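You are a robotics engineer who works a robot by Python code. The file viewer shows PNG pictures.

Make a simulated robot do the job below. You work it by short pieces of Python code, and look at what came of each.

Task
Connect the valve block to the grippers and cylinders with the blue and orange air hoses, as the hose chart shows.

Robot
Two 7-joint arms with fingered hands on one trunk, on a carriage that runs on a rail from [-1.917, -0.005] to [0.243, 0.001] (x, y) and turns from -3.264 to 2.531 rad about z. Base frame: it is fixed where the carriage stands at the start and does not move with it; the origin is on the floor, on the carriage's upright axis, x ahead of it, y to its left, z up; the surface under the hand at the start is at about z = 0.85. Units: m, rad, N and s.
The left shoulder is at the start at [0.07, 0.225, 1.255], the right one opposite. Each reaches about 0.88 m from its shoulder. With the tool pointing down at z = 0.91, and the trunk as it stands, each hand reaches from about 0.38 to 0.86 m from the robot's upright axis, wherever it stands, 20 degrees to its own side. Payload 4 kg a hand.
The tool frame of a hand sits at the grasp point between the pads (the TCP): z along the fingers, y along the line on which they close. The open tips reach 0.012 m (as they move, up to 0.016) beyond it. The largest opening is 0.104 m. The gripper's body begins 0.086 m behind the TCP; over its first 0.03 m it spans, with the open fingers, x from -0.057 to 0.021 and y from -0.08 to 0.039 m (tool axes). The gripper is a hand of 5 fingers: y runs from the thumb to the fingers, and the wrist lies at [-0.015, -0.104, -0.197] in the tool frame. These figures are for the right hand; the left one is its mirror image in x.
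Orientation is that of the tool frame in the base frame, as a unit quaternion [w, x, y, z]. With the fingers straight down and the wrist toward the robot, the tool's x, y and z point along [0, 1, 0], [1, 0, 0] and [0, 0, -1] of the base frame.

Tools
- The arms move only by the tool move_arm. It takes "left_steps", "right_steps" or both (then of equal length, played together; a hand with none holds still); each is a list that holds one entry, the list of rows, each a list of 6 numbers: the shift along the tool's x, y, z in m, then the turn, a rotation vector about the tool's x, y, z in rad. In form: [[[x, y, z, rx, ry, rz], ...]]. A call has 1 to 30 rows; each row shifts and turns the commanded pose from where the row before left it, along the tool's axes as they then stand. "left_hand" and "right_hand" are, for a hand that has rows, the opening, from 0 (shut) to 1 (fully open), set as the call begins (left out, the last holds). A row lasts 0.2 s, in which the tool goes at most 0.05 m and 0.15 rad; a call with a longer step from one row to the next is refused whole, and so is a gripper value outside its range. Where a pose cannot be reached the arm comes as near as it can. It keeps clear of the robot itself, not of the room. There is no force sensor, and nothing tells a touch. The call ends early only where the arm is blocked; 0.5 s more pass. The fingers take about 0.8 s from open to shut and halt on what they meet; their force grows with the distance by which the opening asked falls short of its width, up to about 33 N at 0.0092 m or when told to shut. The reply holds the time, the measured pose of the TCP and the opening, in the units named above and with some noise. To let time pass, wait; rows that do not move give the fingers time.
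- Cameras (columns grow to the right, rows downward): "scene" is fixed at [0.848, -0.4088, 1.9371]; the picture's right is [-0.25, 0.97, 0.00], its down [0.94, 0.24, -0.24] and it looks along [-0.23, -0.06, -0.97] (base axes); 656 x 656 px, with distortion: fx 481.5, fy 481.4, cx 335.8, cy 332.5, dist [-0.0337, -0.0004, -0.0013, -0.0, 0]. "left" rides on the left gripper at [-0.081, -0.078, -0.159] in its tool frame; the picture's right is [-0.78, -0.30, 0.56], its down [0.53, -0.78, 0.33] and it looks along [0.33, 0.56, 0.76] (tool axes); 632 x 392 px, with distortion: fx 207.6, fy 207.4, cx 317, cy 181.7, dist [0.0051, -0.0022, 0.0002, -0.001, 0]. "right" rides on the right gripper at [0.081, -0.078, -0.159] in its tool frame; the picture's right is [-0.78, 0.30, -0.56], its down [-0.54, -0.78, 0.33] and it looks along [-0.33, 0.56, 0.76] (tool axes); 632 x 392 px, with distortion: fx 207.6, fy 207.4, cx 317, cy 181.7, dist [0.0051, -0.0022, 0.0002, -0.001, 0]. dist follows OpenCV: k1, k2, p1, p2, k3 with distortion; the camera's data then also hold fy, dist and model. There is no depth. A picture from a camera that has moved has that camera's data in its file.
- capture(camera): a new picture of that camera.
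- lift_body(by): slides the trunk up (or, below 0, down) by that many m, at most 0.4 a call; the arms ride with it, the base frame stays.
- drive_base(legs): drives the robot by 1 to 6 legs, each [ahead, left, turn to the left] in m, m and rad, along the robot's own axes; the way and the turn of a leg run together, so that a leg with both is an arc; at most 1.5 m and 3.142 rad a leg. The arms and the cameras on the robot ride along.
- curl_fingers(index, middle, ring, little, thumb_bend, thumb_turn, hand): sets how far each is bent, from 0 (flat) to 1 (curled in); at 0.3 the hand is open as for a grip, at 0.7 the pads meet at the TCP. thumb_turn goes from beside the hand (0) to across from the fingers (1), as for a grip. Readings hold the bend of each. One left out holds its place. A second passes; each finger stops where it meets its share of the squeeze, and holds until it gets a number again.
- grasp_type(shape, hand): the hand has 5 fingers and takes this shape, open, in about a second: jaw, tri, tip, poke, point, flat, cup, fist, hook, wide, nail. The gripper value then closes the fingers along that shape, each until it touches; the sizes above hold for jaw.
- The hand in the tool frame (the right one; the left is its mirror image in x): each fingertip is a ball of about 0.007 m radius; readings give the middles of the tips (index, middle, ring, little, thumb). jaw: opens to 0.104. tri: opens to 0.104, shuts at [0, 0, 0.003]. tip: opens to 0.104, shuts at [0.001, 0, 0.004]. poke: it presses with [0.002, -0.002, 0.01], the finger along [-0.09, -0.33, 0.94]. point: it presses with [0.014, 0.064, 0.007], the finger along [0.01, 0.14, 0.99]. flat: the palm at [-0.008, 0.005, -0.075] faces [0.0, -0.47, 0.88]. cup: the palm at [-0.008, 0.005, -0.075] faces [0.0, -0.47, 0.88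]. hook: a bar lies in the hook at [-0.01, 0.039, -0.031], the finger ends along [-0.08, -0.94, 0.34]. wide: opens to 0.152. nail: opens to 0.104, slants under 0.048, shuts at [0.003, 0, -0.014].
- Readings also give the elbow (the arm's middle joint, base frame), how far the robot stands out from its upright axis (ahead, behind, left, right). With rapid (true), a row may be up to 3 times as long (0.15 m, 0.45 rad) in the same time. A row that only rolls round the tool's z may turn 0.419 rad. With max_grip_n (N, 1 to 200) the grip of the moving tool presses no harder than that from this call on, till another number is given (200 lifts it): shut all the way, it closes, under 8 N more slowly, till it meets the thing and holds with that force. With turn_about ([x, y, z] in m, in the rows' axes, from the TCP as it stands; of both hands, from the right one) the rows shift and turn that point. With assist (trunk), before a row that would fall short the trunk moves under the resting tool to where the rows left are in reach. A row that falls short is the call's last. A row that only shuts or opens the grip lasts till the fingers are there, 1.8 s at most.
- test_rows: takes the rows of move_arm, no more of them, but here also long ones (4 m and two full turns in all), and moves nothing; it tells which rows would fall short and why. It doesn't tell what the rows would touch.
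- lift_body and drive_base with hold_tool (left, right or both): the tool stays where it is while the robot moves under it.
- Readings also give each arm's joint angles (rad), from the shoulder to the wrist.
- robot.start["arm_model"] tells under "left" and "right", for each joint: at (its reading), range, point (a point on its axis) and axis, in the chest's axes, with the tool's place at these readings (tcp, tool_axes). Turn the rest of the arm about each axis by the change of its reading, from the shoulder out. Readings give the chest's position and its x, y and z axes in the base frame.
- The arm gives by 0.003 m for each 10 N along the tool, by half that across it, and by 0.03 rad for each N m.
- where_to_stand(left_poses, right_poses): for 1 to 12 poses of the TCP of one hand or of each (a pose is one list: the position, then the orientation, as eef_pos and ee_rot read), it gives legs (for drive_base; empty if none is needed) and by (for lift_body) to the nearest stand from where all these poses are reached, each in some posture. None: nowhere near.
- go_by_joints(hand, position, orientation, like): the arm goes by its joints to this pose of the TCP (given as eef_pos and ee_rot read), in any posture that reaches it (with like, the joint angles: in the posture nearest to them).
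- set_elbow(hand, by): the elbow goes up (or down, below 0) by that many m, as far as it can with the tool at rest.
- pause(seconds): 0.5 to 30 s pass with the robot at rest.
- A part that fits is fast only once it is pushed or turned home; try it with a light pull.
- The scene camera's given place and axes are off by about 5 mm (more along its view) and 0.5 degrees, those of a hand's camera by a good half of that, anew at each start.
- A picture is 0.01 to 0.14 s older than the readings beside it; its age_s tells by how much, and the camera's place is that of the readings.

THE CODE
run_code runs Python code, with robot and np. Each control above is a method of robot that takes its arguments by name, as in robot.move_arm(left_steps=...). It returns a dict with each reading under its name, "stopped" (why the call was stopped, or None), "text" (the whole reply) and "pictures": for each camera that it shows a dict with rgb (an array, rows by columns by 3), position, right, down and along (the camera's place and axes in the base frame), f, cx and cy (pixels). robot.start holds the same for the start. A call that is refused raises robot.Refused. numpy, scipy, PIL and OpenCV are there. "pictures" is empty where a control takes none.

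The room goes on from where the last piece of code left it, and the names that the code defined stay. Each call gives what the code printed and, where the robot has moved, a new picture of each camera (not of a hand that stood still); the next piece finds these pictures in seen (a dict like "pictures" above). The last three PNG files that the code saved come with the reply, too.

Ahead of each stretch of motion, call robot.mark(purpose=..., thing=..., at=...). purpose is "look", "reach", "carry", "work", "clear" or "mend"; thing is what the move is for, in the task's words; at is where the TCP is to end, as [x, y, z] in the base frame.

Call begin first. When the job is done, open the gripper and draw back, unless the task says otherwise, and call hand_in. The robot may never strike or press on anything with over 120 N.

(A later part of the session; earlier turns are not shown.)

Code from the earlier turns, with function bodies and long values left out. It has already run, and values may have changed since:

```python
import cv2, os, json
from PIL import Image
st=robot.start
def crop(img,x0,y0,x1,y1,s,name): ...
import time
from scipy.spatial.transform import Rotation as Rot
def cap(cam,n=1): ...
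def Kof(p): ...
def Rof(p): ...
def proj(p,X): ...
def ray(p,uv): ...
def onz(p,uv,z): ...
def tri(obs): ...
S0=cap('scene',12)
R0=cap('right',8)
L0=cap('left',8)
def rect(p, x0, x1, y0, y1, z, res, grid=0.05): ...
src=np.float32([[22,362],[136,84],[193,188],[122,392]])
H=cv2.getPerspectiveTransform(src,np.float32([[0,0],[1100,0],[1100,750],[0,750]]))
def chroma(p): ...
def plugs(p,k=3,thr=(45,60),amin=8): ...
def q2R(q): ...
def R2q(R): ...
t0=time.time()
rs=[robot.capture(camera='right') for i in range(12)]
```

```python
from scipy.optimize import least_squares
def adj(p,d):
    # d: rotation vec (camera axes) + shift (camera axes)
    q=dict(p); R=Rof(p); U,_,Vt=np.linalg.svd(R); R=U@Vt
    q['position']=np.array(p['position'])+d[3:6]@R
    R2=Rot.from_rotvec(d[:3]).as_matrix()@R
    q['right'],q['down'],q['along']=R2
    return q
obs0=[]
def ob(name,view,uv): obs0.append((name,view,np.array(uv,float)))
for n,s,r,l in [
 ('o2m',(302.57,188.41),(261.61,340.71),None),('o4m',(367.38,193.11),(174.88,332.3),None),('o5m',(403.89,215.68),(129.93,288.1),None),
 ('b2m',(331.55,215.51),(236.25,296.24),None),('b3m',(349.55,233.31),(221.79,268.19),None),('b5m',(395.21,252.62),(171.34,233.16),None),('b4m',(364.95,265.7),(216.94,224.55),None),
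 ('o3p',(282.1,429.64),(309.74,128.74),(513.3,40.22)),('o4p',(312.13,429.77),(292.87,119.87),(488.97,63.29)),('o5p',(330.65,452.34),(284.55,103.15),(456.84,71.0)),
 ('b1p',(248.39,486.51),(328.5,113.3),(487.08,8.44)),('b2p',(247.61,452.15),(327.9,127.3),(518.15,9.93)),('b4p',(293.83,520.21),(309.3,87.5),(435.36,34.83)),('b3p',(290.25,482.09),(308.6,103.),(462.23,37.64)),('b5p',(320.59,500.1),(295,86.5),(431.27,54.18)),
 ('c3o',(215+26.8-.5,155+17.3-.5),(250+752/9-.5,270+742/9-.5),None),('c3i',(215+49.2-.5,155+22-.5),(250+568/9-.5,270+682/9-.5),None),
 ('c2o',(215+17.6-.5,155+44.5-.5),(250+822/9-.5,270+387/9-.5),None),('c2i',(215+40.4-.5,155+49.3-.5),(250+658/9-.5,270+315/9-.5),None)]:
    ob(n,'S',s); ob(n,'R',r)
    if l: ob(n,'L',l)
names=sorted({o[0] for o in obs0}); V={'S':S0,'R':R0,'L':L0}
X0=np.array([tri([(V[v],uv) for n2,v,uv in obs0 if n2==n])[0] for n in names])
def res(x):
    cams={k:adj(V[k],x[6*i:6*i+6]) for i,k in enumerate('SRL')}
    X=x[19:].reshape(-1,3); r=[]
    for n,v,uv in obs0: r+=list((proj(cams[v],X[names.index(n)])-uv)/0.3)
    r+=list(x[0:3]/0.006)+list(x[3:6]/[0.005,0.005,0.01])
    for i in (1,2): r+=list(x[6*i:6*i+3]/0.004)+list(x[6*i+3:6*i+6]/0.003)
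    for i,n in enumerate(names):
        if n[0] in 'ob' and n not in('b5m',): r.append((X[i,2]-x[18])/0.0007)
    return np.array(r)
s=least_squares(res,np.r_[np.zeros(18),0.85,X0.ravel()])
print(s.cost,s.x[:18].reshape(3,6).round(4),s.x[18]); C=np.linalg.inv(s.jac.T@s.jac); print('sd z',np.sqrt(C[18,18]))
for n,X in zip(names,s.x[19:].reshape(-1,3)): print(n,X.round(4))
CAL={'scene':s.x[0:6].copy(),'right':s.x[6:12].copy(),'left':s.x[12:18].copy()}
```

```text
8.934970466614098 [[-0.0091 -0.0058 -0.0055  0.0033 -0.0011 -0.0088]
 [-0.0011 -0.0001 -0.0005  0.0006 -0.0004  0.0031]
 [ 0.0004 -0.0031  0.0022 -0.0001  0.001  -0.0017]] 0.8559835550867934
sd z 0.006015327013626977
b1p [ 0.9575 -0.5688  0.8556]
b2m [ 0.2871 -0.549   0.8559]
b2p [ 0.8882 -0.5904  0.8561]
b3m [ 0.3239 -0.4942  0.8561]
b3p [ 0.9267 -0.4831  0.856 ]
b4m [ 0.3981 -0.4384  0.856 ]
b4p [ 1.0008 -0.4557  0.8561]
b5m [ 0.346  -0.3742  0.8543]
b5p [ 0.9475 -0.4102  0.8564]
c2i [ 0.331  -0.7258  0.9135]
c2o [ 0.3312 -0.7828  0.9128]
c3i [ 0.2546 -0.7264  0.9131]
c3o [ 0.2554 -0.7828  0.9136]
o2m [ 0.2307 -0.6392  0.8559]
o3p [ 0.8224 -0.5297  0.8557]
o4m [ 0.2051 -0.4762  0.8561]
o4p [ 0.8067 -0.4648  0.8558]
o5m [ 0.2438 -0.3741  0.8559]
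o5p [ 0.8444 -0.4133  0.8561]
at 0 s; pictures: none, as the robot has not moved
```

```python
AM=st['arm_model']
def rotm(a,t):
    a=np.asarray(a,float); a=a/np.linalg.norm(a); K=np.array([[0,-a[2],a[1]],[a[2],0,-a[0]],[-a[1],a[0],0]])
    return np.eye(3)+np.sin(t)*K+(1-np.cos(t))*K@K
def Rz(t): return rotm([0,0,1],t)
def fk(q,side='right',base=(0,0,0,1.2556)):
    m=AM[side]; R=Rz(base[2]); t=np.array([base[0],base[1],base[3]],float); pts=[];axs=[]
    for i in range(7):
        a=np.array(m['axis'][i]); p=np.array(m['point'][i])
        pts.append(R@p+t); axs.append(R@a/np.linalg.norm(a))
        Ri=rotm(a,q[i]-m['at'][i]); t=t+R@(p-Ri@p); R=R@Ri
    return R@np.array(m['tcp'])+t, R@np.array(m['tool_axes']).T, np.array(pts), np.array(axs)
def ik(P,R,q0,side='right',base=(0,0,0,1.2556),it=80,mid=0.0):
    rg=np.array(AM[side]['range']); q=np.array(q0,float); c=rg.mean(1); hw=(rg[:,1]-rg[:,0])/2
    for k in range(it):
        p,Rt,pts,axs=fk(q,side,base)
        e=np.r_[P-p,0.25*Rot.from_matrix(R@Rt.T).as_rotvec()]
        J=np.vstack([np.cross(axs,p-pts).T,0.25*axs.T])
        Ji=J.T@np.linalg.inv(J@J.T+2e-4*np.eye(6))
        u=(q-c)/hw
        dq=Ji@e+(np.eye(7)-Ji@J)@(-mid*u**5/hw)*(k<it-10)
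        n=np.abs(dq).max()
        if n>0.3: dq*=0.3/n
        q=np.clip(q+dq,rg[:,0]+0.01,rg[:,1]-0.01)
        if n<1e-5: break
    return q,np.linalg.norm(e),np.minimum(q-rg[:,0],rg[:,1]-q)
def Rgrasp(yaw,al):
    a=np.array([np.cos(yaw),np.sin(yaw),0]); up=np.array([0,0,1.])
    z=np.cos(al)*a-np.sin(al)*up; x=np.sin(al)*a+np.cos(al)*up
    return np.c_[x,np.cross(z,x),z]
def Rins(hy,al):
    h=np.array([np.cos(hy),np.sin(hy),0]); dn=np.array([0,0,-1.])
    z=np.cos(al)*dn+np.sin(al)*h; x=np.sin(al)*dn-np.cos(al)*h
    return np.c_[x,np.cross(z,x),z]
D=np.radians; al=D(55)
qs=np.array(st['right_joint angles'])
T={'gp_far':([1.0,-0.456,0.858],Rgrasp(0,al)),'gp':([0.75,-0.657,0.858],Rgrasp(0,al)),'gp_b1':([0.958,-0.569,0.858],Rgrasp(0.2,al)),
 'gm_o2':([0.153,-0.649,0.858],Rgrasp(np.pi,al)),'gm_o5':([0.244,-0.374,0.858],Rgrasp(np.pi,al)),'gm_b4':([0.4,-0.44,0.858],Rgrasp(np.pi,al)),'gm_mid':([0.55,-0.62,0.858],Rgrasp(np.pi,al)),
 'i_g':([0.92,-0.76,0.93],Rins(D(-75),al)),'i_1B':([0.68,-0.77,0.93],Rins(D(-75),al)),'i_5A':([0.5,-0.72,0.93],Rins(D(-75),al)),'i_c3':([0.255,-0.783,0.93],Rins(D(-75),al)),'i_c3i':([0.255,-0.726,0.93],Rins(D(-90),al))}
rng=np.random.default_rng(0); rg=np.array(AM['right']['range'])
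for hd,zc in ((0,1.2556),(0.35,1.2556),(0.35,1.12)):
    print('heading',hd,zc)
    for k,(P,R) in T.items():
        sol=[]
        for j in range(8):
            q,e,mg=ik(np.array(P),R,qs if j==0 else rng.uniform(rg[:,0],rg[:,1])*0.7,base=(0.243,0,hd,zc),mid=0.3,it=60)
            if e<1e-3 and not any(np.abs(q-s_[0]).max()<0.8 for s_ in sol): sol.append((q,mg.min()))
        sol.sort(key=lambda s_:-s_[1])
        print(' ',k,[(s_[0].round(1).tolist(),round(s_[1],2)) for s_ in sol[:3]])
```

```text
heading 0 1.2556
  gp_far [([0.8, 0.3, -0.3, 0.8, -0.3, -1.0, 2.0], np.float64(0.73)), ([1.3, 0.6, -1.9, 0.8, -2.4, 0.9, -0.6], np.float64(0.42)), ([1.4, -0.1, 2.2, 0.8, 0.3, 0.3, -1.1], np.float64(0.3))]
  gp [([0.1, 0.4, 0.6, 1.5, -0.0, -1.0, 1.2], np.float64(0.81)), ([0.7, 0.0, 1.3, 1.5, -0.3, -0.9, 0.4], np.float64(0.42)), ([0.7, 1.4, -1.3, 1.5, 0.3, -0.8, 2.7], np.float64(0.34))]
  gp_b1 [([0.7, 0.5, -0.1, 0.8, -0.0, -0.8, 1.5], np.float64(0.81)), ([0.9, 0.1, 1.0, 0.8, 2.6, 0.6, -2.4], np.float64(0.31))]
  gm_o2 [([0.6, 0.8, 2.2, 1.1, -1.8, -1.7, 2.8], np.float64(0.24)), ([0.9, 0.9, 2.4, 1.1, 1.0, 1.5, -0.3], np.float64(0.21)), ([-1.1, 0.9, 0.8, 1.1, -1.7, 2.0, 0.8], np.float64(0.04))]
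  gm_o5 [([0.3, 1.8, -1.7, 2.1, -1.0, 0.8, 1.4], np.float64(0.39)), ([1.1, 0.1, 2.2, 2.1, -1.7, -1.5, 2.6], np.float64(0.32)), ([-1.1, 0.6, 0.6, 2.1, 1.5, -1.8, -1.5], np.float64(0.01))]
  gm_b4 [([-0.0, 1.6, -0.9, 1.7, -0.9, 1.3, 1.5], np.float64(0.74)), ([-0.8, 1.2, 0.3, 1.7, 1.9, -1.7, -1.4], np.float64(0.35)), ([1.4, 0.2, 2.3, 1.7, 1.1, 1.4, -0.0], np.float64(0.31))]
  gm_mid []
  i_g [([1.0, 0.8, -0.5, 0.4, 0.9, -0.3, -1.2], np.float64(0.36)), ([1.3, 0.8, -2.3, 0.4, -0.2, 0.0, 1.4], np.float64(0.3)), ([1.2, 0.5, 1.6, 0.4, 2.8, 0.4, 0.9], np.float64(0.06))]
  i_1B [([-0.2, 0.8, 0.6, 1.4, 0.7, -0.6, -1.1], np.float64(0.91)), ([-0.1, 1.7, -0.8, 1.4, -0.6, -0.4, 1.5], np.float64(0.87)), ([0.4, 0.3, 1.2, 1.4, 0.4, -1.1, -2.0], np.float64(0.73))]
  i_5A [([-0.4, 0.3, 1.2, 1.9, 1.0, -0.9, -1.6], np.float64(0.65)), ([0.5, 2.0, -1.8, 1.9, -1.0, -0.7, 1.8], np.float64(0.59)), ([0.7, 2.0, -1.9, 1.9, 2.1, 0.7, -1.4], np.float64(0.57))]
  i_c3 [([-0.6, 0.3, 1.8, 1.5, 1.5, -1.3, -2.3], np.float64(0.6)), ([-0.4, 1.7, -1.9, 1.5, 2.0, 1.6, -0.6], np.float64(0.4)), ([-0.8, 0.3, 1.6, 1.5, -1.5, 1.1, 0.9], np.float64(0.38))]
  i_c3i [([-0.0, 1.9, -2.1, 1.8, -1.0, -1.5, 2.3], np.float64(0.5)), ([-0.5, 0.1, 1.7, 1.8, 1.2, -1.1, -1.9], np.float64(0.47)), ([-0.7, 0.1, 1.6, 1.8, -1.8, 0.9, 1.3], np.float64(0.45))]
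heading 0.35 1.2556
  gp_far [([0.4, 0.4, 0.5, 1.2, -0.4, -1.1, 1.7], np.float64(0.81)), ([0.8, 1.1, -1.2, 1.2, -2.7, 1.1, -0.5], np.float64(0.16))]
  gp [([0.0, 0.3, 1.3, 1.5, 0.1, -1.0, 0.8], np.float64(0.72)), ([0.7, 0.3, 1.8, 1.5, -0.2, -1.0, -0.0], np.float64(0.72)), ([-0.2, 1.8, -1.1, 1.5, -0.0, -0.6, -2.6], np.float64(0.43))]
  gp_b1 [([0.3, 0.5, 0.8, 1.1, -0.0, -0.9, 1.1], np.float64(0.94)), ([1.0, 0.3, 1.7, 1.1, -0.5, -0.6, 0.1], np.float64(0.71)), ([0.8, 1.4, -1.5, 1.1, -2.6, 0.6, -0.6], np.float64(0.26))]
  gm_o2 [([-0.7, 1.3, -1.9, 0.8, 0.5, 1.4, -0.1], np.float64(0.46)), ([1.8, 2.4, -2.4, 0.8, 1.6, -1.8, -2.6], np.float64(0.13)), ([-0.4, 0.8, 2.5, 0.8, 2.1, 2.0, -0.3], np.float64(0.01))]
  gm_o5 [([2.1, 1.4, 2.1, 2.0, 0.4, 0.6, -0.0], np.float64(0.48)), ([-0.4, 1.8, -1.6, 2.0, 0.2, 0.5, 0.2], np.float64(0.48)), ([0.7, 0.5, 2.5, 2.0, -1.6, -1.5, 2.4], np.float64(0.07))]
  gm_b4 [([-0.1, 1.8, -1.4, 1.7, -0.2, 0.9, 0.8], np.float64(0.72)), ([1.3, 0.7, 2.3, 1.7, 1.1, 1.4, -0.2], np.float64(0.24)), ([1.1, 0.5, 2.2, 1.7, -1.8, -1.7, 2.9], np.float64(0.15))]
  gm_mid [([0.4, 1.3, -1.7, 0.3, -0.4, 1.9, 0.8], np.float64(0.13)), ([-0.0, 1.3, -0.6, 0.3, -1.1, 2.0, 0.9], np.float64(0.05)), ([-0.1, 1.2, -0.3, 0.3, 1.9, -2.0, -2.3], np.float64(0.01))]
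  i_g [([0.3, 1.4, -0.8, 0.7, 0.6, -0.1, 0.1], np.float64(0.69)), ([0.1, 1.1, 0.4, 0.7, 0.9, -0.4, -1.1], np.float64(0.69)), ([1.0, 1.4, -1.9, 0.7, 2.4, 0.1, -1.4], np.float64(0.44))]
  i_1B [([-0.3, 0.5, 1.4, 1.4, 0.9, -0.8, -1.7], np.float64(0.8)), ([-0.1, 1.9, -1.6, 1.4, -0.9, -0.8, 2.4], np.float64(0.59)), ([-0.2, 0.5, 1.5, 1.4, -2.3, 0.9, 1.4], np.float64(0.56))]
  i_5A [([-0.5, 0.2, 1.7, 1.7, 1.2, -1.0, -1.9], np.float64(0.56)), ([0.5, 0.6, 2.3, 1.7, 0.3, -1.8, -2.6], np.float64(0.22)), ([0.8, 2.1, -2.4, 1.7, 2.0, 1.0, -0.9], np.float64(0.13))]
  i_c3 [([-0.8, 0.2, 2.1, 1.1, 1.6, -1.3, -2.5], np.float64(0.34)), ([-0.9, 0.2, 1.9, 1.1, -1.3, 1.2, 0.7], np.float64(0.25))]
  i_c3i [([-0.6, -0.0, 2.1, 1.6, 1.4, -1.1, -2.1], np.float64(0.37)), ([-0.9, -0.1, 1.8, 1.6, -1.5, 0.8, 1.0], np.float64(0.27)), ([1.9, 1.8, 1.8, 1.6, 2.5, 1.8, -0.4], np.float64(0.21))]
heading 0.35 1.12
  gp_far [([1.0, 1.3, -1.2, 1.4, 0.6, -1.3, 2.4], np.float64(0.57)), ([0.4, 0.7, 0.2, 1.4, -0.1, -1.5, 1.7], np.float64(0.56)), ([1.0, 0.0, 1.2, 1.4, -1.0, -1.0, 0.9], np.float64(0.43))]
  gp [([0.9, 0.4, 1.7, 1.8, -0.4, -1.3, -0.0], np.float64(0.75)), ([-0.0, 0.5, 1.3, 1.8, 0.1, -1.4, 1.0], np.float64(0.63)), ([2.2, 0.7, 2.0, 1.8, -0.6, -0.6, -1.2], np.float64(0.55))]
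  gp_b1 [([0.2, 0.8, 0.6, 1.4, 0.2, -1.2, 1.3], np.float64(0.8)), ([1.8, 0.4, 2.1, 1.4, -0.9, -0.5, -0.6], np.float64(0.44)), ([-0.9, 2.3, -0.6, 1.4, 0.2, -0.2, -2.4], np.float64(0.23))]
  gm_o2 [([2.2, 1.6, 1.3, 1.1, 0.6, 1.5, -0.4], np.float64(0.51)), ([-0.7, 1.5, -2.1, 1.1, -2.5, -1.5, 2.8], np.float64(0.24))]
  gm_o5 [([2.0, 1.0, 1.8, 2.3, 0.7, 0.9, -0.5], np.float64(0.23)), ([1.0, 0.7, 2.2, 2.3, 1.2, 1.5, -1.0], np.float64(0.23))]
  gm_b4 [([1.5, 0.6, 1.9, 2.0, 0.9, 1.6, -0.4], np.float64(0.43)), ([0.2, 2.2, -1.6, 2.0, -0.4, 1.2, 1.0], np.float64(0.33)), ([1.3, 2.4, -1.9, 2.0, -1.0, 1.7, 1.5], np.float64(0.17))]
  gm_mid [([-0.1, 1.8, -1.2, 0.8, -0.4, 1.8, 0.9], np.float64(0.16)), ([1.9, 1.2, 2.2, 0.8, 0.4, 1.9, 0.5], np.float64(0.16))]
  i_g [([-0.1, 1.2, 0.6, 1.0, 0.8, -0.7, -1.0], np.float64(0.93)), ([0.8, 1.7, -1.2, 1.0, 1.2, -0.3, -0.4], np.float64(0.9)), ([0.7, 1.7, -1.1, 1.0, -2.0, 0.3, 2.7], np.float64(0.25))]
  i_1B [([-0.3, 0.7, 1.5, 1.6, 0.8, -1.2, -1.5], np.float64(0.82)), ([-0.2, 0.7, 1.6, 1.6, -2.4, 1.2, 1.6], np.float64(0.47))]
  i_5A [([-0.6, 0.3, 1.9, 1.9, 1.1, -1.3, -1.6], np.float64(0.59)), ([-0.6, 0.3, 1.9, 1.9, -2.0, 1.3, 1.6], np.float64(0.54)), ([0.0, 2.2, -2.1, 1.9, -1.2, -1.3, 2.6], np.float64(0.33))]
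  i_c3 [([-1.0, 0.2, 2.2, 1.3, 1.6, -1.4, -2.2], np.float64(0.2)), ([-1.0, 0.2, 2.1, 1.3, -1.4, 1.3, 1.0], np.float64(0.14))]
  i_c3i [([-0.8, 0.0, 2.2, 1.7, 1.4, -1.3, -1.8], np.float64(0.34)), ([-1.1, -0.1, 1.9, 1.7, -1.5, 0.9, 1.4], np.float64(0.08)), ([2.8, 2.5, -0.4, 1.7, 0.7, -2.0, -2.2], np.float64(0.04))]
at 0 s; pictures: none, as the robot has not moved
```

```python
SC=adj(S0,CAL['scene'])
for uv,z in (((320,103),0),((385,120),0),((632,347),0),((328,68),0.3),((345,550),0),((655,622),0),((230,125),0.85),((22,362),1.2),((122,392),0.95),((193,188),0.95)):
    print(uv,z,onz(SC,uv,z).round(3))
Rc=adj(R0,CAL['right'])
print('chart corners',tri([(SC,(193,188)),(Rc,(380.5,320))]),tri([(SC,(22,362)),(Rc,(506,120))]))
def Rg(yaw,al):   # signed slant: + index side up, - index side down
    a=np.array([np.cos(yaw),np.sin(yaw),0]); up=np.array([0,0,1.]); s=np.sign(al); al=abs(al)
    z=np.cos(al)*a-np.sin(al)*up; x=s*(np.sin(al)*a+np.cos(al)*up)
    return np.c_[x,np.cross(z,x),z]
def Ri(hy,al):
    h=np.array([np.cos(hy),np.sin(hy),0]); dn=np.array([0,0,-1.]); s=np.sign(al); al=abs(al)
    z=np.cos(al)*dn+np.sin(al)*h; x=s*(np.sin(al)*dn-np.cos(al)*h)
    return np.c_[x,np.cross(z,x),z]
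aD=-D(45)
T2={'gp_far':T['gp_far'],'gp':T['gp'],'i_g':T['i_g'],'i_1B':T['i_1B'],'i_5A':T['i_5A'],
 'Dm_o2':([0.153,-0.649,0.858],Rg(np.pi,aD)),'Dm_o5':([0.244,-0.374,0.858],Rg(np.pi,aD)),'Dm_b4':([0.4,-0.44,0.858],Rg(np.pi,aD)),'Dm_mid':([0.55,-0.62,0.858],Rg(np.pi,aD)),
 'Di_1B':([0.68,-0.77,0.93],Ri(D(-60),aD)),'Di_3A':([0.59,-0.72,0.93],Ri(D(-90),aD)),'Di_c3':([0.255,-0.783,0.93],Ri(D(-75),aD)),'Di_c1i':([0.41,-0.726,0.93],Ri(D(-90),aD))}
for bx,hd,zc in ((0.243,0,1.2),(0.243,-0.2,1.2)):
    print('heading',hd,zc)
    for k,(P,R) in T2.items():
        sol=[]
        for j in range(8):
            q,e,mg=ik(np.array(P),R,qs if j==0 else rng.uniform(rg[:,0],rg[:,1])*0.7,base=(bx,0,hd,zc),mid=0.3,it=60)
            if e<1e-3 and q[5]<0.2 and not any(np.abs(q-s_[0]).max()<0.8 for s_ in sol): sol.append((q,mg.min()))
        sol.sort(key=lambda s_:-s_[1])
        print(' ',k,[(s_[0].round(1).tolist(),float(round(s_[1],2)),fk(s_[0],base=(bx,0,hd,zc))[2][3].round(2).tolist()) for s_ in sol[:2]])
```

```text
(320, 103) 0 [-0.717 -0.859  0.   ]
(385, 120) 0 [-0.699 -0.537  0.   ]
(632, 347) 0 [0.128 0.709 0.   ]
(328, 68) 0.3 [-0.652 -0.8    0.3  ]
(345, 550) 0 [ 1.178 -0.28   0.   ]
(655, 622) 0 [1.162 0.904 0.   ]
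(230, 125) 0.85 [ 0.091 -0.876  0.85 ]
(22, 362) 1.2 [ 0.83  -0.921  1.2  ]
(122, 392) 0.95 [ 0.831 -0.863  0.95 ]
(193, 188) 0.95 [ 0.344 -0.866  0.95 ]
chart corners (array([ 0.3465552 , -0.86384287,  0.95886089]), [array([-0.48, -0.87]), array([-0.68, -0.86])]) (array([ 0.83196708, -0.8651623 ,  1.28112916]), [array([0., 0.]), array([0., 0.])])
heading 0 1.2
  gp_far [([0.8, 0.4, -0.3, 0.9, -0.2, -1.2, 1.9], 0.8, [0.55, -0.35, 0.99]), ([0.8, -0.0, 0.5, 0.9, -0.8, -1.0, 1.5], 0.4, [0.58, -0.23, 0.99])]
  gp [([0.1, 0.5, 0.6, 1.6, 0.0, -1.2, 1.3], 0.85, [0.36, -0.4, 0.91]), ([0.9, -0.0, 1.5, 1.6, -0.4, -1.0, 0.1], 0.37, [0.58, -0.23, 0.99])]
  i_g [([1.0, 1.0, -0.9, 0.6, 0.9, -0.4, -0.8], 0.59, [0.5, -0.49, 1.1]), ([0.9, 0.8, -0.0, 0.6, 0.5, -0.5, -1.2], 0.59, [0.52, -0.46, 1.05])]
  i_1B [([-0.2, 0.8, 0.7, 1.5, 0.7, -0.8, -1.1], 0.93, [0.28, -0.48, 0.98]), ([1.2, 1.7, -1.7, 1.5, 0.0, -0.3, 0.6], 0.82, [0.27, -0.56, 1.21])]
  i_5A [([-0.4, 0.4, 1.3, 1.9, 0.9, -1.1, -1.6], 0.56, [0.2, -0.36, 0.91]), ([1.6, 2.3, -2.0, 2.0, 0.2, -0.2, 0.1], 0.22, [0.09, -0.48, 1.18])]
  Dm_o2 [([0.6, 0.2, 2.0, 2.1, -0.6, -0.9, -1.1], 0.45, [0.49, -0.32, 0.92]), ([-0.1, 2.0, -1.6, 2.1, 0.6, -0.9, 2.3], 0.45, [0.33, -0.54, 1.33])]
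  Dm_o5 []
  Dm_b4 [([-0.1, -0.3, 0.6, 2.3, -1.3, -1.9, 0.1], 0.13, [0.31, -0.15, 0.87])]
  Dm_mid [([-1.1, 2.2, 0.1, 1.5, 1.5, -1.4, 1.7], 0.05, [0.5, -0.5, 1.27]), ([0.8, 1.3, -1.2, 1.5, 0.9, -2.0, 1.5], 0.03, [0.39, -0.55, 1.14])]
  Di_1B [([0.6, 0.3, 0.8, 1.3, -1.0, -1.3, 1.9], 0.68, [0.51, -0.35, 0.95])]
  Di_3A [([0.8, 0.1, 1.1, 1.4, -1.5, -1.5, 2.1], 0.52, [0.56, -0.29, 0.97])]
  Di_c3 [([0.3, 0.3, 1.7, 1.9, -0.6, -1.2, 1.2], 0.59, [0.42, -0.35, 0.9]), ([0.1, 2.1, -1.6, 1.9, 0.7, -0.8, -2.4], 0.42, [0.29, -0.52, 1.37])]
  Di_c1i [([0.6, 0.1, 1.3, 1.9, -1.3, -1.3, 1.8], 0.52, [0.5, -0.29, 0.92]), ([-0.2, 2.1, -0.8, 1.9, 1.3, -1.3, -2.5], 0.49, [0.36, -0.53, 1.34])]
heading -0.2 1.2
  gp_far [([1.1, 0.1, -0.6, 0.5, -0.2, -1.0, 2.0], 0.5, [0.56, -0.33, 1.05])]
  gp [([0.3, 0.6, 0.1, 1.5, 0.1, -1.1, 1.5], 0.87, [0.33, -0.45, 0.94])]
  i_g []
  i_1B [([0.1, 1.2, -0.1, 1.5, 0.6, -0.5, -0.6], 1.05, [0.24, -0.55, 1.07]), ([1.1, 1.5, -1.5, 1.5, 0.3, -0.4, 0.2], 1.04, [0.25, -0.57, 1.18])]
  i_5A [([-0.3, 0.5, 0.9, 2.0, 0.8, -1.0, -1.3], 0.56, [0.15, -0.4, 0.93]), ([0.8, 1.9, -1.5, 2.0, -0.6, -0.4, 1.2], 0.56, [0.13, -0.54, 1.27])]
  Dm_o2 [([-0.3, 0.1, 1.1, 2.1, -0.5, -1.5, -0.1], 0.42, [0.17, -0.27, 0.87]), ([1.3, 0.2, 2.1, 2.1, -0.4, -0.5, -1.8], 0.42, [0.55, -0.39, 1.09])]
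  Dm_o5 []
  Dm_b4 [([-0.0, -0.3, 0.3, 2.2, -1.3, -1.9, 0.1], 0.1, [0.3, -0.16, 0.87])]
  Dm_mid [([0.7, -0.1, 0.7, 1.4, -1.4, -1.6, 0.2], 0.33, [0.49, -0.27, 0.94]), ([1.3, 1.0, -1.8, 1.4, 1.0, -1.9, 1.5], 0.08, [0.39, -0.55, 1.15])]
  Di_1B [([0.7, 0.3, 0.4, 1.2, -0.9, -1.4, 2.1], 0.57, [0.47, -0.38, 0.97])]
  Di_3A [([0.8, 0.0, 0.8, 1.2, -1.5, -1.6, 2.3], 0.41, [0.52, -0.31, 0.98])]
  Di_c3 [([0.4, 0.2, 1.4, 1.9, -0.7, -1.2, 1.3], 0.57, [0.37, -0.34, 0.89]), ([-0.2, 2.1, -1.1, 1.9, 0.8, -0.9, -2.4], 0.42, [0.25, -0.53, 1.36])]
  Di_c1i [([0.6, 0.0, 1.0, 1.8, -1.3, -1.5, 1.9], 0.42, [0.45, -0.29, 0.92])]
at 0 s; pictures: none, as the robot has not moved
```

```python
S0=cap('scene',30); SC=adj(S0,CAL['scene'])
Image.fromarray(rect(SC,0.13,0.55,-0.72,-0.60,0.855,0.0003,0.02)).save('a.png')
Image.fromarray(rect(SC,0.66,1.04,-0.73,-0.38,0.855,0.0003,0.02)).save('b.png')
Image.fromarray(rect(SC,0.16,0.50,-0.58,-0.34,0.855,0.0003,0.02)).save('c.png')
```

```text
at 0 s; pictures: a.png, b.png, c.png
```

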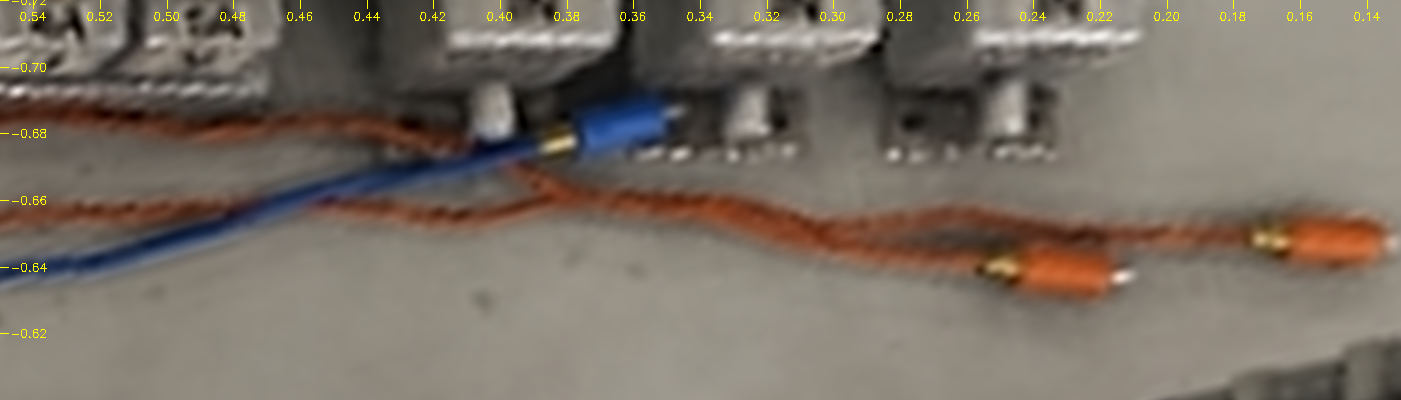

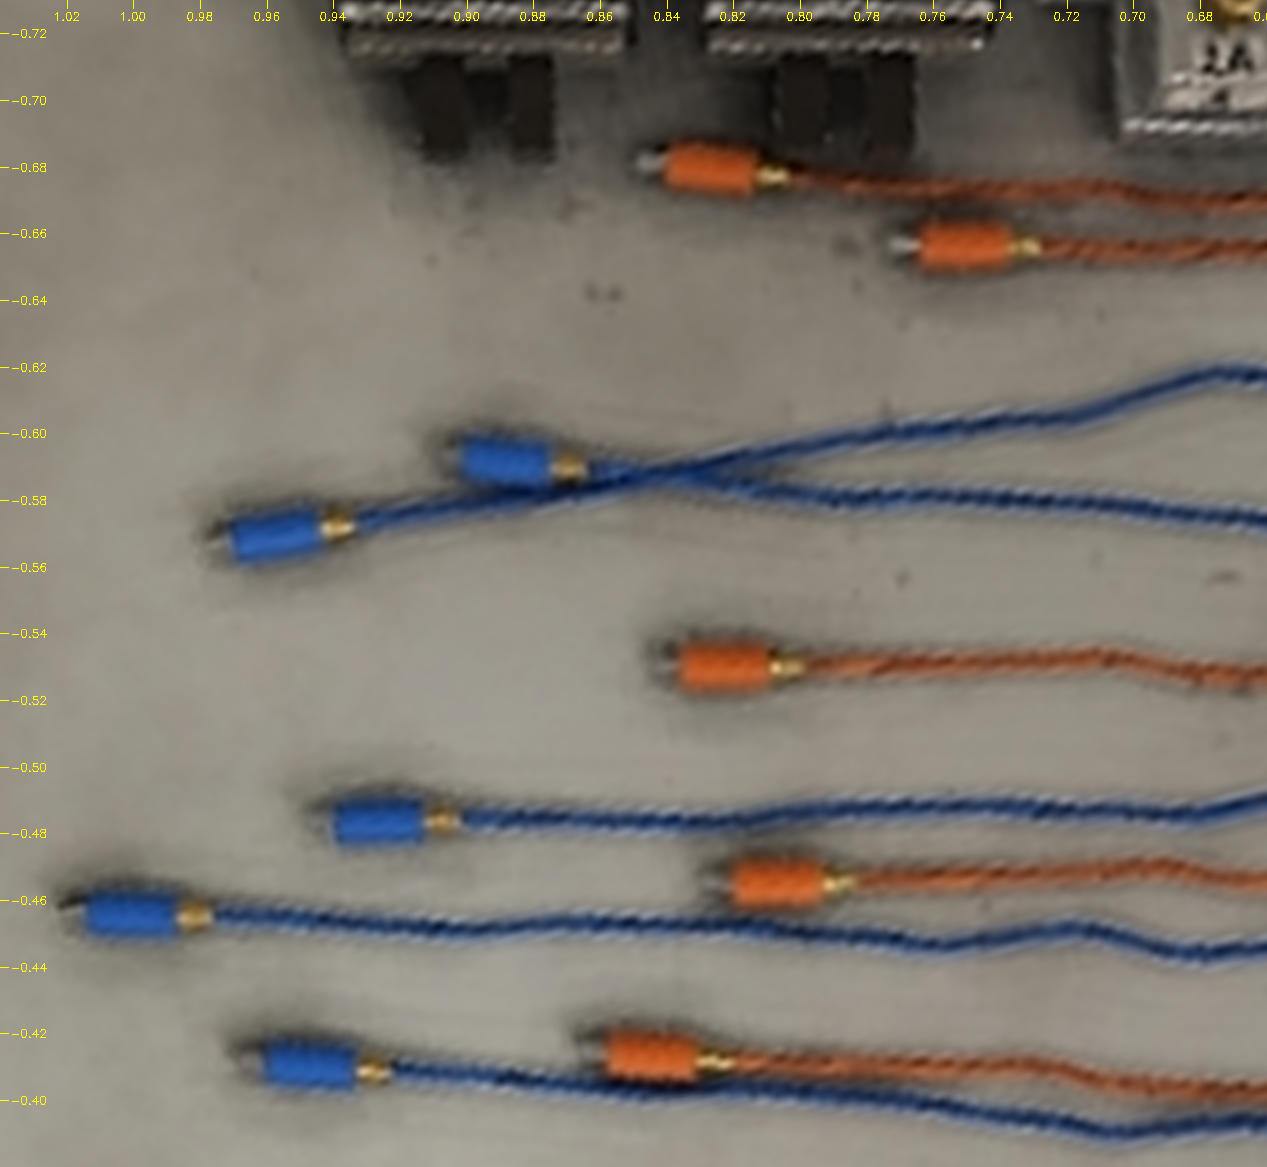

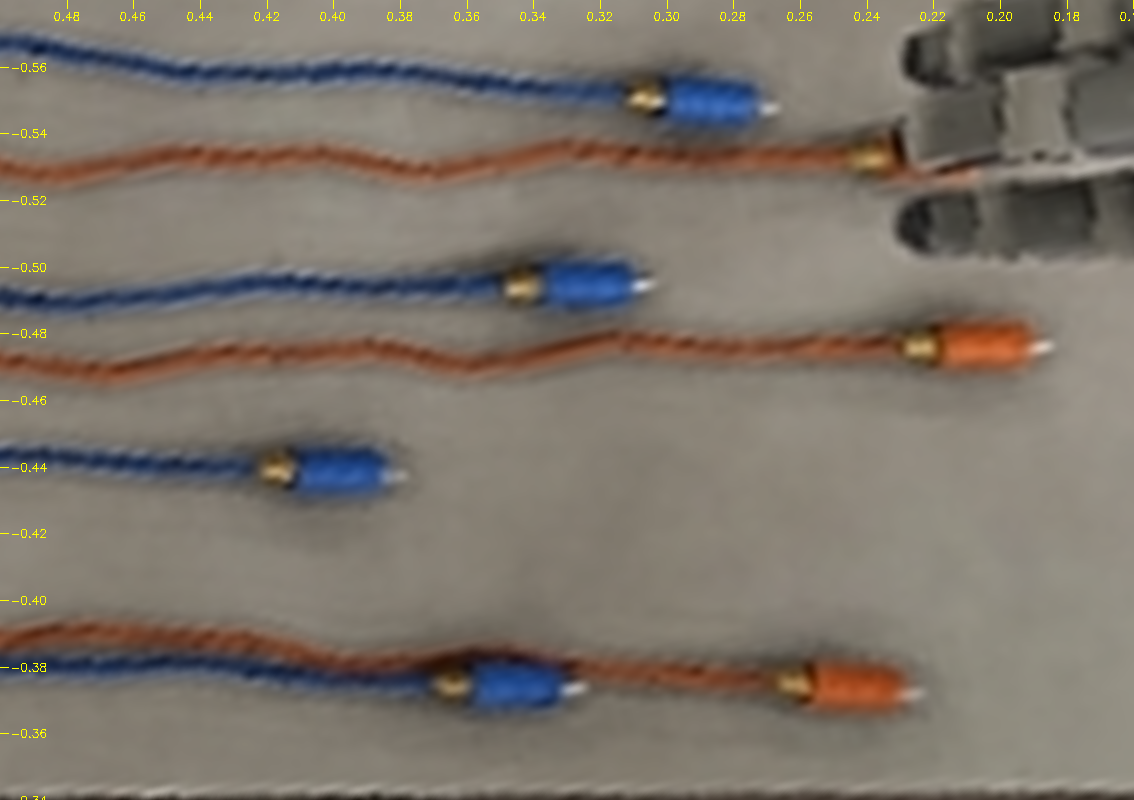

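```python
from scipy.spatial.transform import Slerp
from scipy.interpolate import CubicSpline, PchipInterpolator
LAST=dict(st); VIEWS={'S0':S0,'R0':R0,'L0':L0}
def upd(r,show=True,side=None):
    for k,v in r.items():
        if k not in('pictures',): LAST[k]=v
    if r.get('stopped'): print('STOPPED',r['stopped'])
    if show:
        for s in ([side] if side else ['left','right']):
            print(s,'pos',LAST[s+'_eef_pos'],'rot',LAST[s+'_ee_rot'],'gap',LAST[s+'_finger_gap'],'elbow',LAST[s+'_elbow'],'q',np.round(LAST[s+'_joint angles'],2).tolist())
    return r
def pose(side): return np.array(LAST[side+'_eef_pos'],float),q2R(LAST[side+'_ee_rot'])
robot.mark(purpose='reach',thing='blue hose for 1A, far plug',at=[0.958,-0.569,0.86])
r=upd(robot.grasp_type(shape='tip',hand='right')); print(r['text'])
r=upd(robot.drive_base(legs=[[0.24,0,0.15]])); print(r['text'])
```

```text
left pos [0.5132, -0.0795, 1.207] rot [0.0, 0.707, 0.707, 0.0] gap 0.1035 elbow [0.38, 0.2556, 1.3956] q [2.0, 0.14, -1.59, 1.68, -1.79, 1.54, -1.6]
right pos [0.3578, -0.4848, 1.206] rot [0.0, 0.708, 0.707, 0.0] gap 0.1036 elbow [0.0652, -0.5447, 1.1481] q [-0.14, 1.2, 1.02, 2.1, 1.44, -1.86, 0.22]
t: 0.9
left_eef_pos: [0.5132, -0.0795, 1.207]
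left_ee_rot: [0.0, 0.707, 0.707, 0.0]
left_finger_gap: 0.1035
left_shape: jaw
left_bend: [0.3, 0.3, 0.3, 0.3, 0.3, 0.97]
left_fingertips: [[-0.0057, 0.0585, 0.0025], [0.011, 0.0588, 0.0039], [0.0278, 0.0599, 0.0001], [0.0425, 0.0571, -0.0201], [0.0007, -0.0593, 0.002]]
left_joint angles: [2.0, 0.143, -1.592, 1.677, -1.789, 1.543, -1.602]
left_elbow: [0.38, 0.2556, 1.3956]
right_eef_pos: [0.3578, -0.4848, 1.206]
right_ee_rot: [0.0, 0.708, 0.707, 0.0]
right_finger_gap: 0.1036
right_shape: tip
right_bend: [0.31, 0.9, 0.92, 0.92, 0.3, 0.97]
right_fingertips: [[-0.0001, 0.0581, 0.003], [-0.0092, -0.0037, -0.0434], [-0.0252, -0.0077, -0.0507], [-0.0358, -0.0101, -0.0559], [0.0004, -0.0585, 0.0021]]
right_joint angles: [-0.143, 1.203, 1.019, 2.103, 1.442, -1.864, 0.222]
right_elbow: [0.0652, -0.5447, 1.1481]
trunk travel left (down, up): [-0.75, 0.19]
robot x, y, heading: [0.0031, -0.0013, 0.0]
stands out: [0.591, 2.137, 0.304, 0.613]
chest position: [-0.0003, 0.0, 1.2556]
chest axes: [[1.0, 0.0, 0.0], [0.0, 1.0, 0.0], [0.0, 0.0, 1.0]]
left pos [0.7597, -0.0068, 1.2057] rot [0.0, 0.655, 0.756, -0.001] gap 0.1037 elbow [0.5805, 0.3066, 1.3977] q [2.0, 0.14, -1.59, 1.68, -1.79, 1.54, -1.6]
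right pos [0.6614, -0.4291, 1.2068] rot [0.001, 0.655, 0.756, -0.001] gap 0.1042 elbow [0.3846, -0.5359, 1.1495] q [-0.14, 1.2, 1.02, 2.1, 1.44, -1.86, 0.22]
t: 3.3
left_eef_pos: [0.7597, -0.0068, 1.2057]
left_ee_rot: [0.0, 0.655, 0.756, -0.001]
left_finger_gap: 0.1037
left_shape: jaw
left_bend: [0.3, 0.3, 0.3, 0.3, 0.3, 0.97]
left_fingertips: [[-0.0057, 0.0585, 0.0025], [0.011, 0.0588, 0.0039], [0.0278, 0.0599, 0.0001], [0.0425, 0.0571, -0.0201], [0.0007, -0.0593, 0.002]]
left_joint angles: [2.0, 0.143, -1.592, 1.677, -1.789, 1.543, -1.602]
left_elbow: [0.5805, 0.3066, 1.3977]
right_eef_pos: [0.6614, -0.4291, 1.2068]
right_ee_rot: [0.001, 0.655, 0.756, -0.001]
right_finger_gap: 0.1042
right_shape: tip
right_bend: [0.3, 0.93, 0.95, 0.96, 0.3, 0.97]
right_fingertips: [[0.0003, 0.0584, 0.0025], [-0.009, -0.0042, -0.0471], [-0.0251, -0.0072, -0.0551], [-0.0359, -0.0093, -0.0619], [-0.0002, -0.0589, 0.0017]]
right_joint angles: [-0.143, 1.203, 1.018, 2.103, 1.442, -1.864, 0.222]
right_elbow: [0.3846, -0.5359, 1.1495]
trunk travel left (down, up): [-0.75, 0.19]
robot x, y, heading: [0.2403, 0.0012, 0.144]
stands out: [0.59, 2.371, 0.457, 0.613]
chest position: [0.2389, 0.0002, 1.2541]
chest axes: [[0.9898, 0.1423, 0.0007], [-0.1423, 0.9898, 0.0001], [-0.0006, -0.0002, 1.0]]
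at 3 s; pictures: scene, right, left
```

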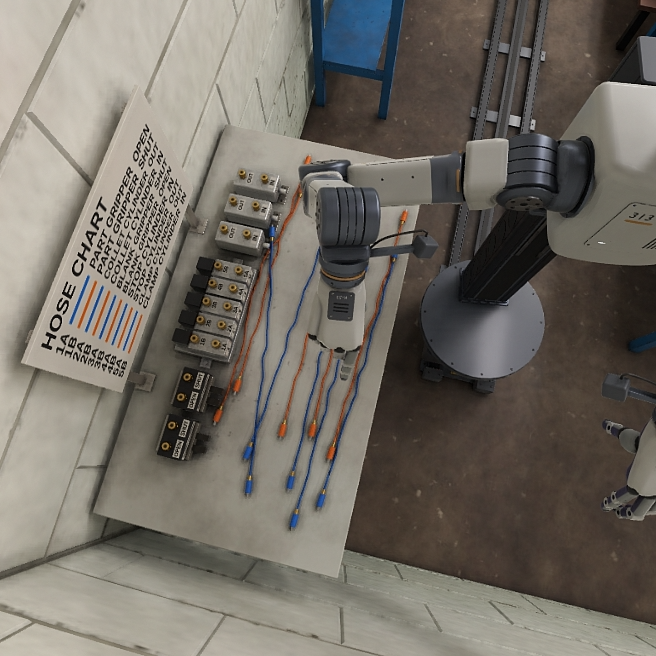

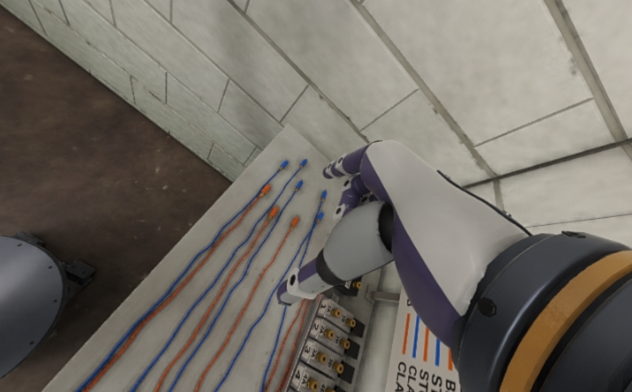

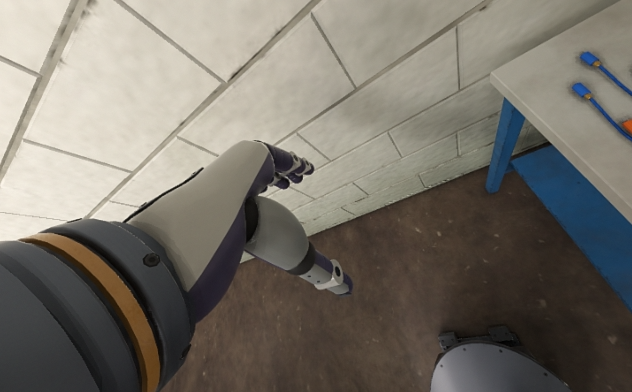

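```python
from scipy.spatial.transform import RotationSpline
def view(name,cam,n=5):
    p=cap(cam,n)
    if cam!='scene':
        p['tcp']=np.array(LAST[cam+'_eef_pos']); p['tips']=np.array(LAST[cam+'_fingertips']); p['q']=np.array(LAST[cam+'_joint angles']); p['Rt']=q2R(LAST[cam+'_ee_rot'])
    p['cam']=cam; VIEWS[name]=p; return p
for k,c in (('S0','scene'),('R0','right'),('L0','left')): VIEWS[k]['cam']=c
view('R1','right'); view('L1','left')
def angle(Ra,Rb): return np.linalg.norm(Rot.from_matrix(Ra.T@Rb).as_rotvec())
def plan(p0,R0_,wps,v=0.04,w=0.13,nmin=2,ease=True):
    Ps=np.array([p0]+[np.array(a[0],float) for a in wps]); Rs=[R0_]
    for a in wps: Rs.append(Rs[-1] if a[1] is None else a[1])
    seg=[max(np.linalg.norm(Ps[i+1]-Ps[i])/v,angle(Rs[i],Rs[i+1])/w,0.3) for i in range(len(wps))]
    s=np.r_[0,np.cumsum(seg)]
    fp=PchipInterpolator(s,Ps) if len(wps)>1 else (lambda u: Ps[0]+np.outer(u/s[-1],Ps[1]-Ps[0]))
    fr=Slerp(s,Rot.from_matrix(np.array(Rs)))
    n=max(nmin,int(np.ceil(s[-1]+(1.2 if ease else 0))))
    while True:
        wt=np.ones(n)
        if ease and n>=4: wt[0]=0.5; wt[-1]=0.35; wt[-2]=0.75
        u=np.r_[0,np.cumsum(wt)]/wt.sum()*s[-1]; u[-1]=s[-1]
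        P=fp(u); R=fr(u).as_matrix()
        rows=[np.r_[R[i].T@(P[i+1]-P[i]),Rot.from_matrix(R[i].T@R[i+1]).as_rotvec()] for i in range(n)]
        if max(np.linalg.norm(x[:3]) for x in rows)<min(0.049,1.25*v) and max(np.linalg.norm(x[3:]) for x in rows)<0.148: break
        n+=1
    return [[float(a) for a in x] for x in rows],P,R
def base_now():
    ax=np.array(LAST['chest axes']); c=LAST['chest position']; return (c[0],c[1],np.arctan2(ax[0][1],ax[0][0]),c[2])
def simq(side,P,R,show=True):
    q=np.array(LAST[side+'_joint angles']); b=base_now(); worst=9; el=9; em=0
    for p,r_ in zip(P[1:],R[1:]):
        q,e,mg=ik(p,r_,q,side,b,it=25,mid=0.1); worst=min(worst,mg.min()); em=max(em,e); el=min(el,fk(q,side,b)[2][3][2])
    if show: print('sim q',q.round(2),'margin %.2f err %.4f min elbow z %.3f'%(worst,em,el))
    return q
CMD={}
def sync(side): CMD[side]=pose(side)
def go(side,wps,hand=None,dry=False,v=0.04,w=0.13,nmin=2,show=True,ease=True,**kw):
    p0,R0_=CMD[side]
    rows,P,R=plan(p0,R0_,wps,v,w,nmin,ease)
    if dry:
        print(len(rows),'rows'); simq(side,P,R); print(robot.test_rows(**{side+'_steps':[rows[:30]]})['text']); return
    for i in range(0,len(rows),30):
        a={side+'_steps':[rows[i:i+30]]}
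        if hand is not None and i==0: a[side+'_hand']=float(hand)
        r=upd(robot.move_arm(**a,**kw),show=False)
        if r.get('stopped'): print(r['text']); sync(side); return r
    CMD[side]=(P[-1],R[-1])
    pm,Rm=pose(side)
    if show: print(side,'t',LAST['t'],'pos',pm,'err mm',((pm-P[-1])*1e3).round(1),'rot err',Rot.from_matrix(Rm@R[-1].T).as_rotvec().round(4),'gap',LAST[side+'_finger_gap'],'elbow',LAST[side+'_elbow'],'q',np.round(LAST[side+'_joint angles'],2).tolist())
    return r
sync('right'); sync('left')
AL=D(55)
Rg1=Rg(D(10),AL)
go('right',[([0.9575,-0.569,0.90],Rg1)],dry=True)
```

```text
14 rows
sim q [ 0.47  0.77 -0.06  1.09  0.16 -0.96  1.62] margin 0.22 err 0.0000 min elbow z 1.045
every row is in reach
right fingertips at the last pose, as now bent (base frame): [[0.97, -0.625, 0.897], [0.925, -0.57, 0.932], [0.907, -0.57, 0.929], [0.894, -0.571, 0.929], [0.95, -0.509, 0.897]]
at 3 s; pictures: scene
```

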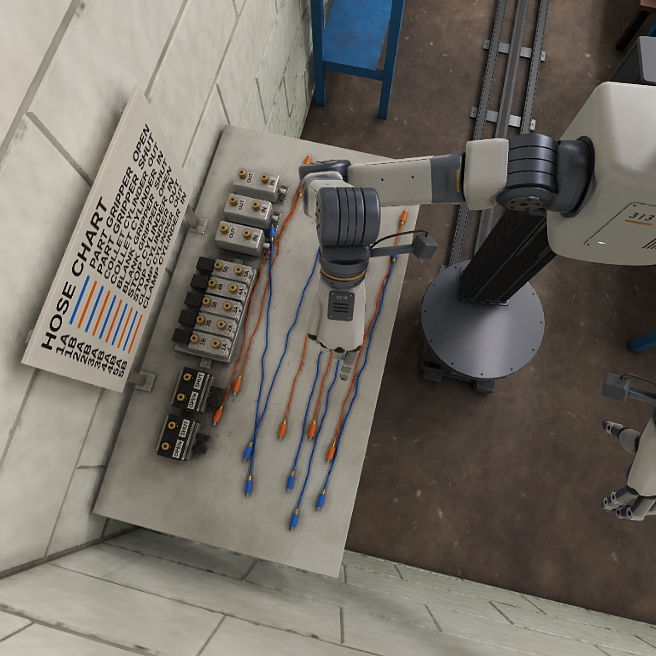

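```python
robot.mark(purpose='reach',thing='blue hose for 1A, far plug',at=[0.958,-0.569,0.86])
r=go('right',[([0.945,-0.565,0.96],Rg(D(12),AL+0.05)),([0.9575,-0.569,0.90],Rg1)],hand=0.3)
print(LAST['right_fingertips'],LAST['right_bend'])
p=view('R2','right',8)
crop(p['rgb'],240,120,420,300,6,'a.png')
crop(p['rgb'],200,0,632,392,3,'b.png')
```

```text
right t 7.2 pos [ 0.9598 -0.5669  0.8984] err mm [ 2.3  2.1 -1.6] rot err [ 0.0005 -0.0009  0.004 ] gap 0.0301 elbow [0.5033, -0.4276, 1.0454] q [0.47, 0.77, -0.07, 1.08, 0.16, -0.95, 1.62]
[[-0.0011, 0.0231, 0.0032], [-0.009, -0.0042, -0.0471], [-0.0251, -0.0072, -0.0551], [-0.0359, -0.008, -0.0608], [-0.0005, -0.0244, 0.0032]] [0.57, 0.93, 0.95, 0.96, 0.59, 1.0]
at 7 s; pictures: scene, right, a.png, b.png
```

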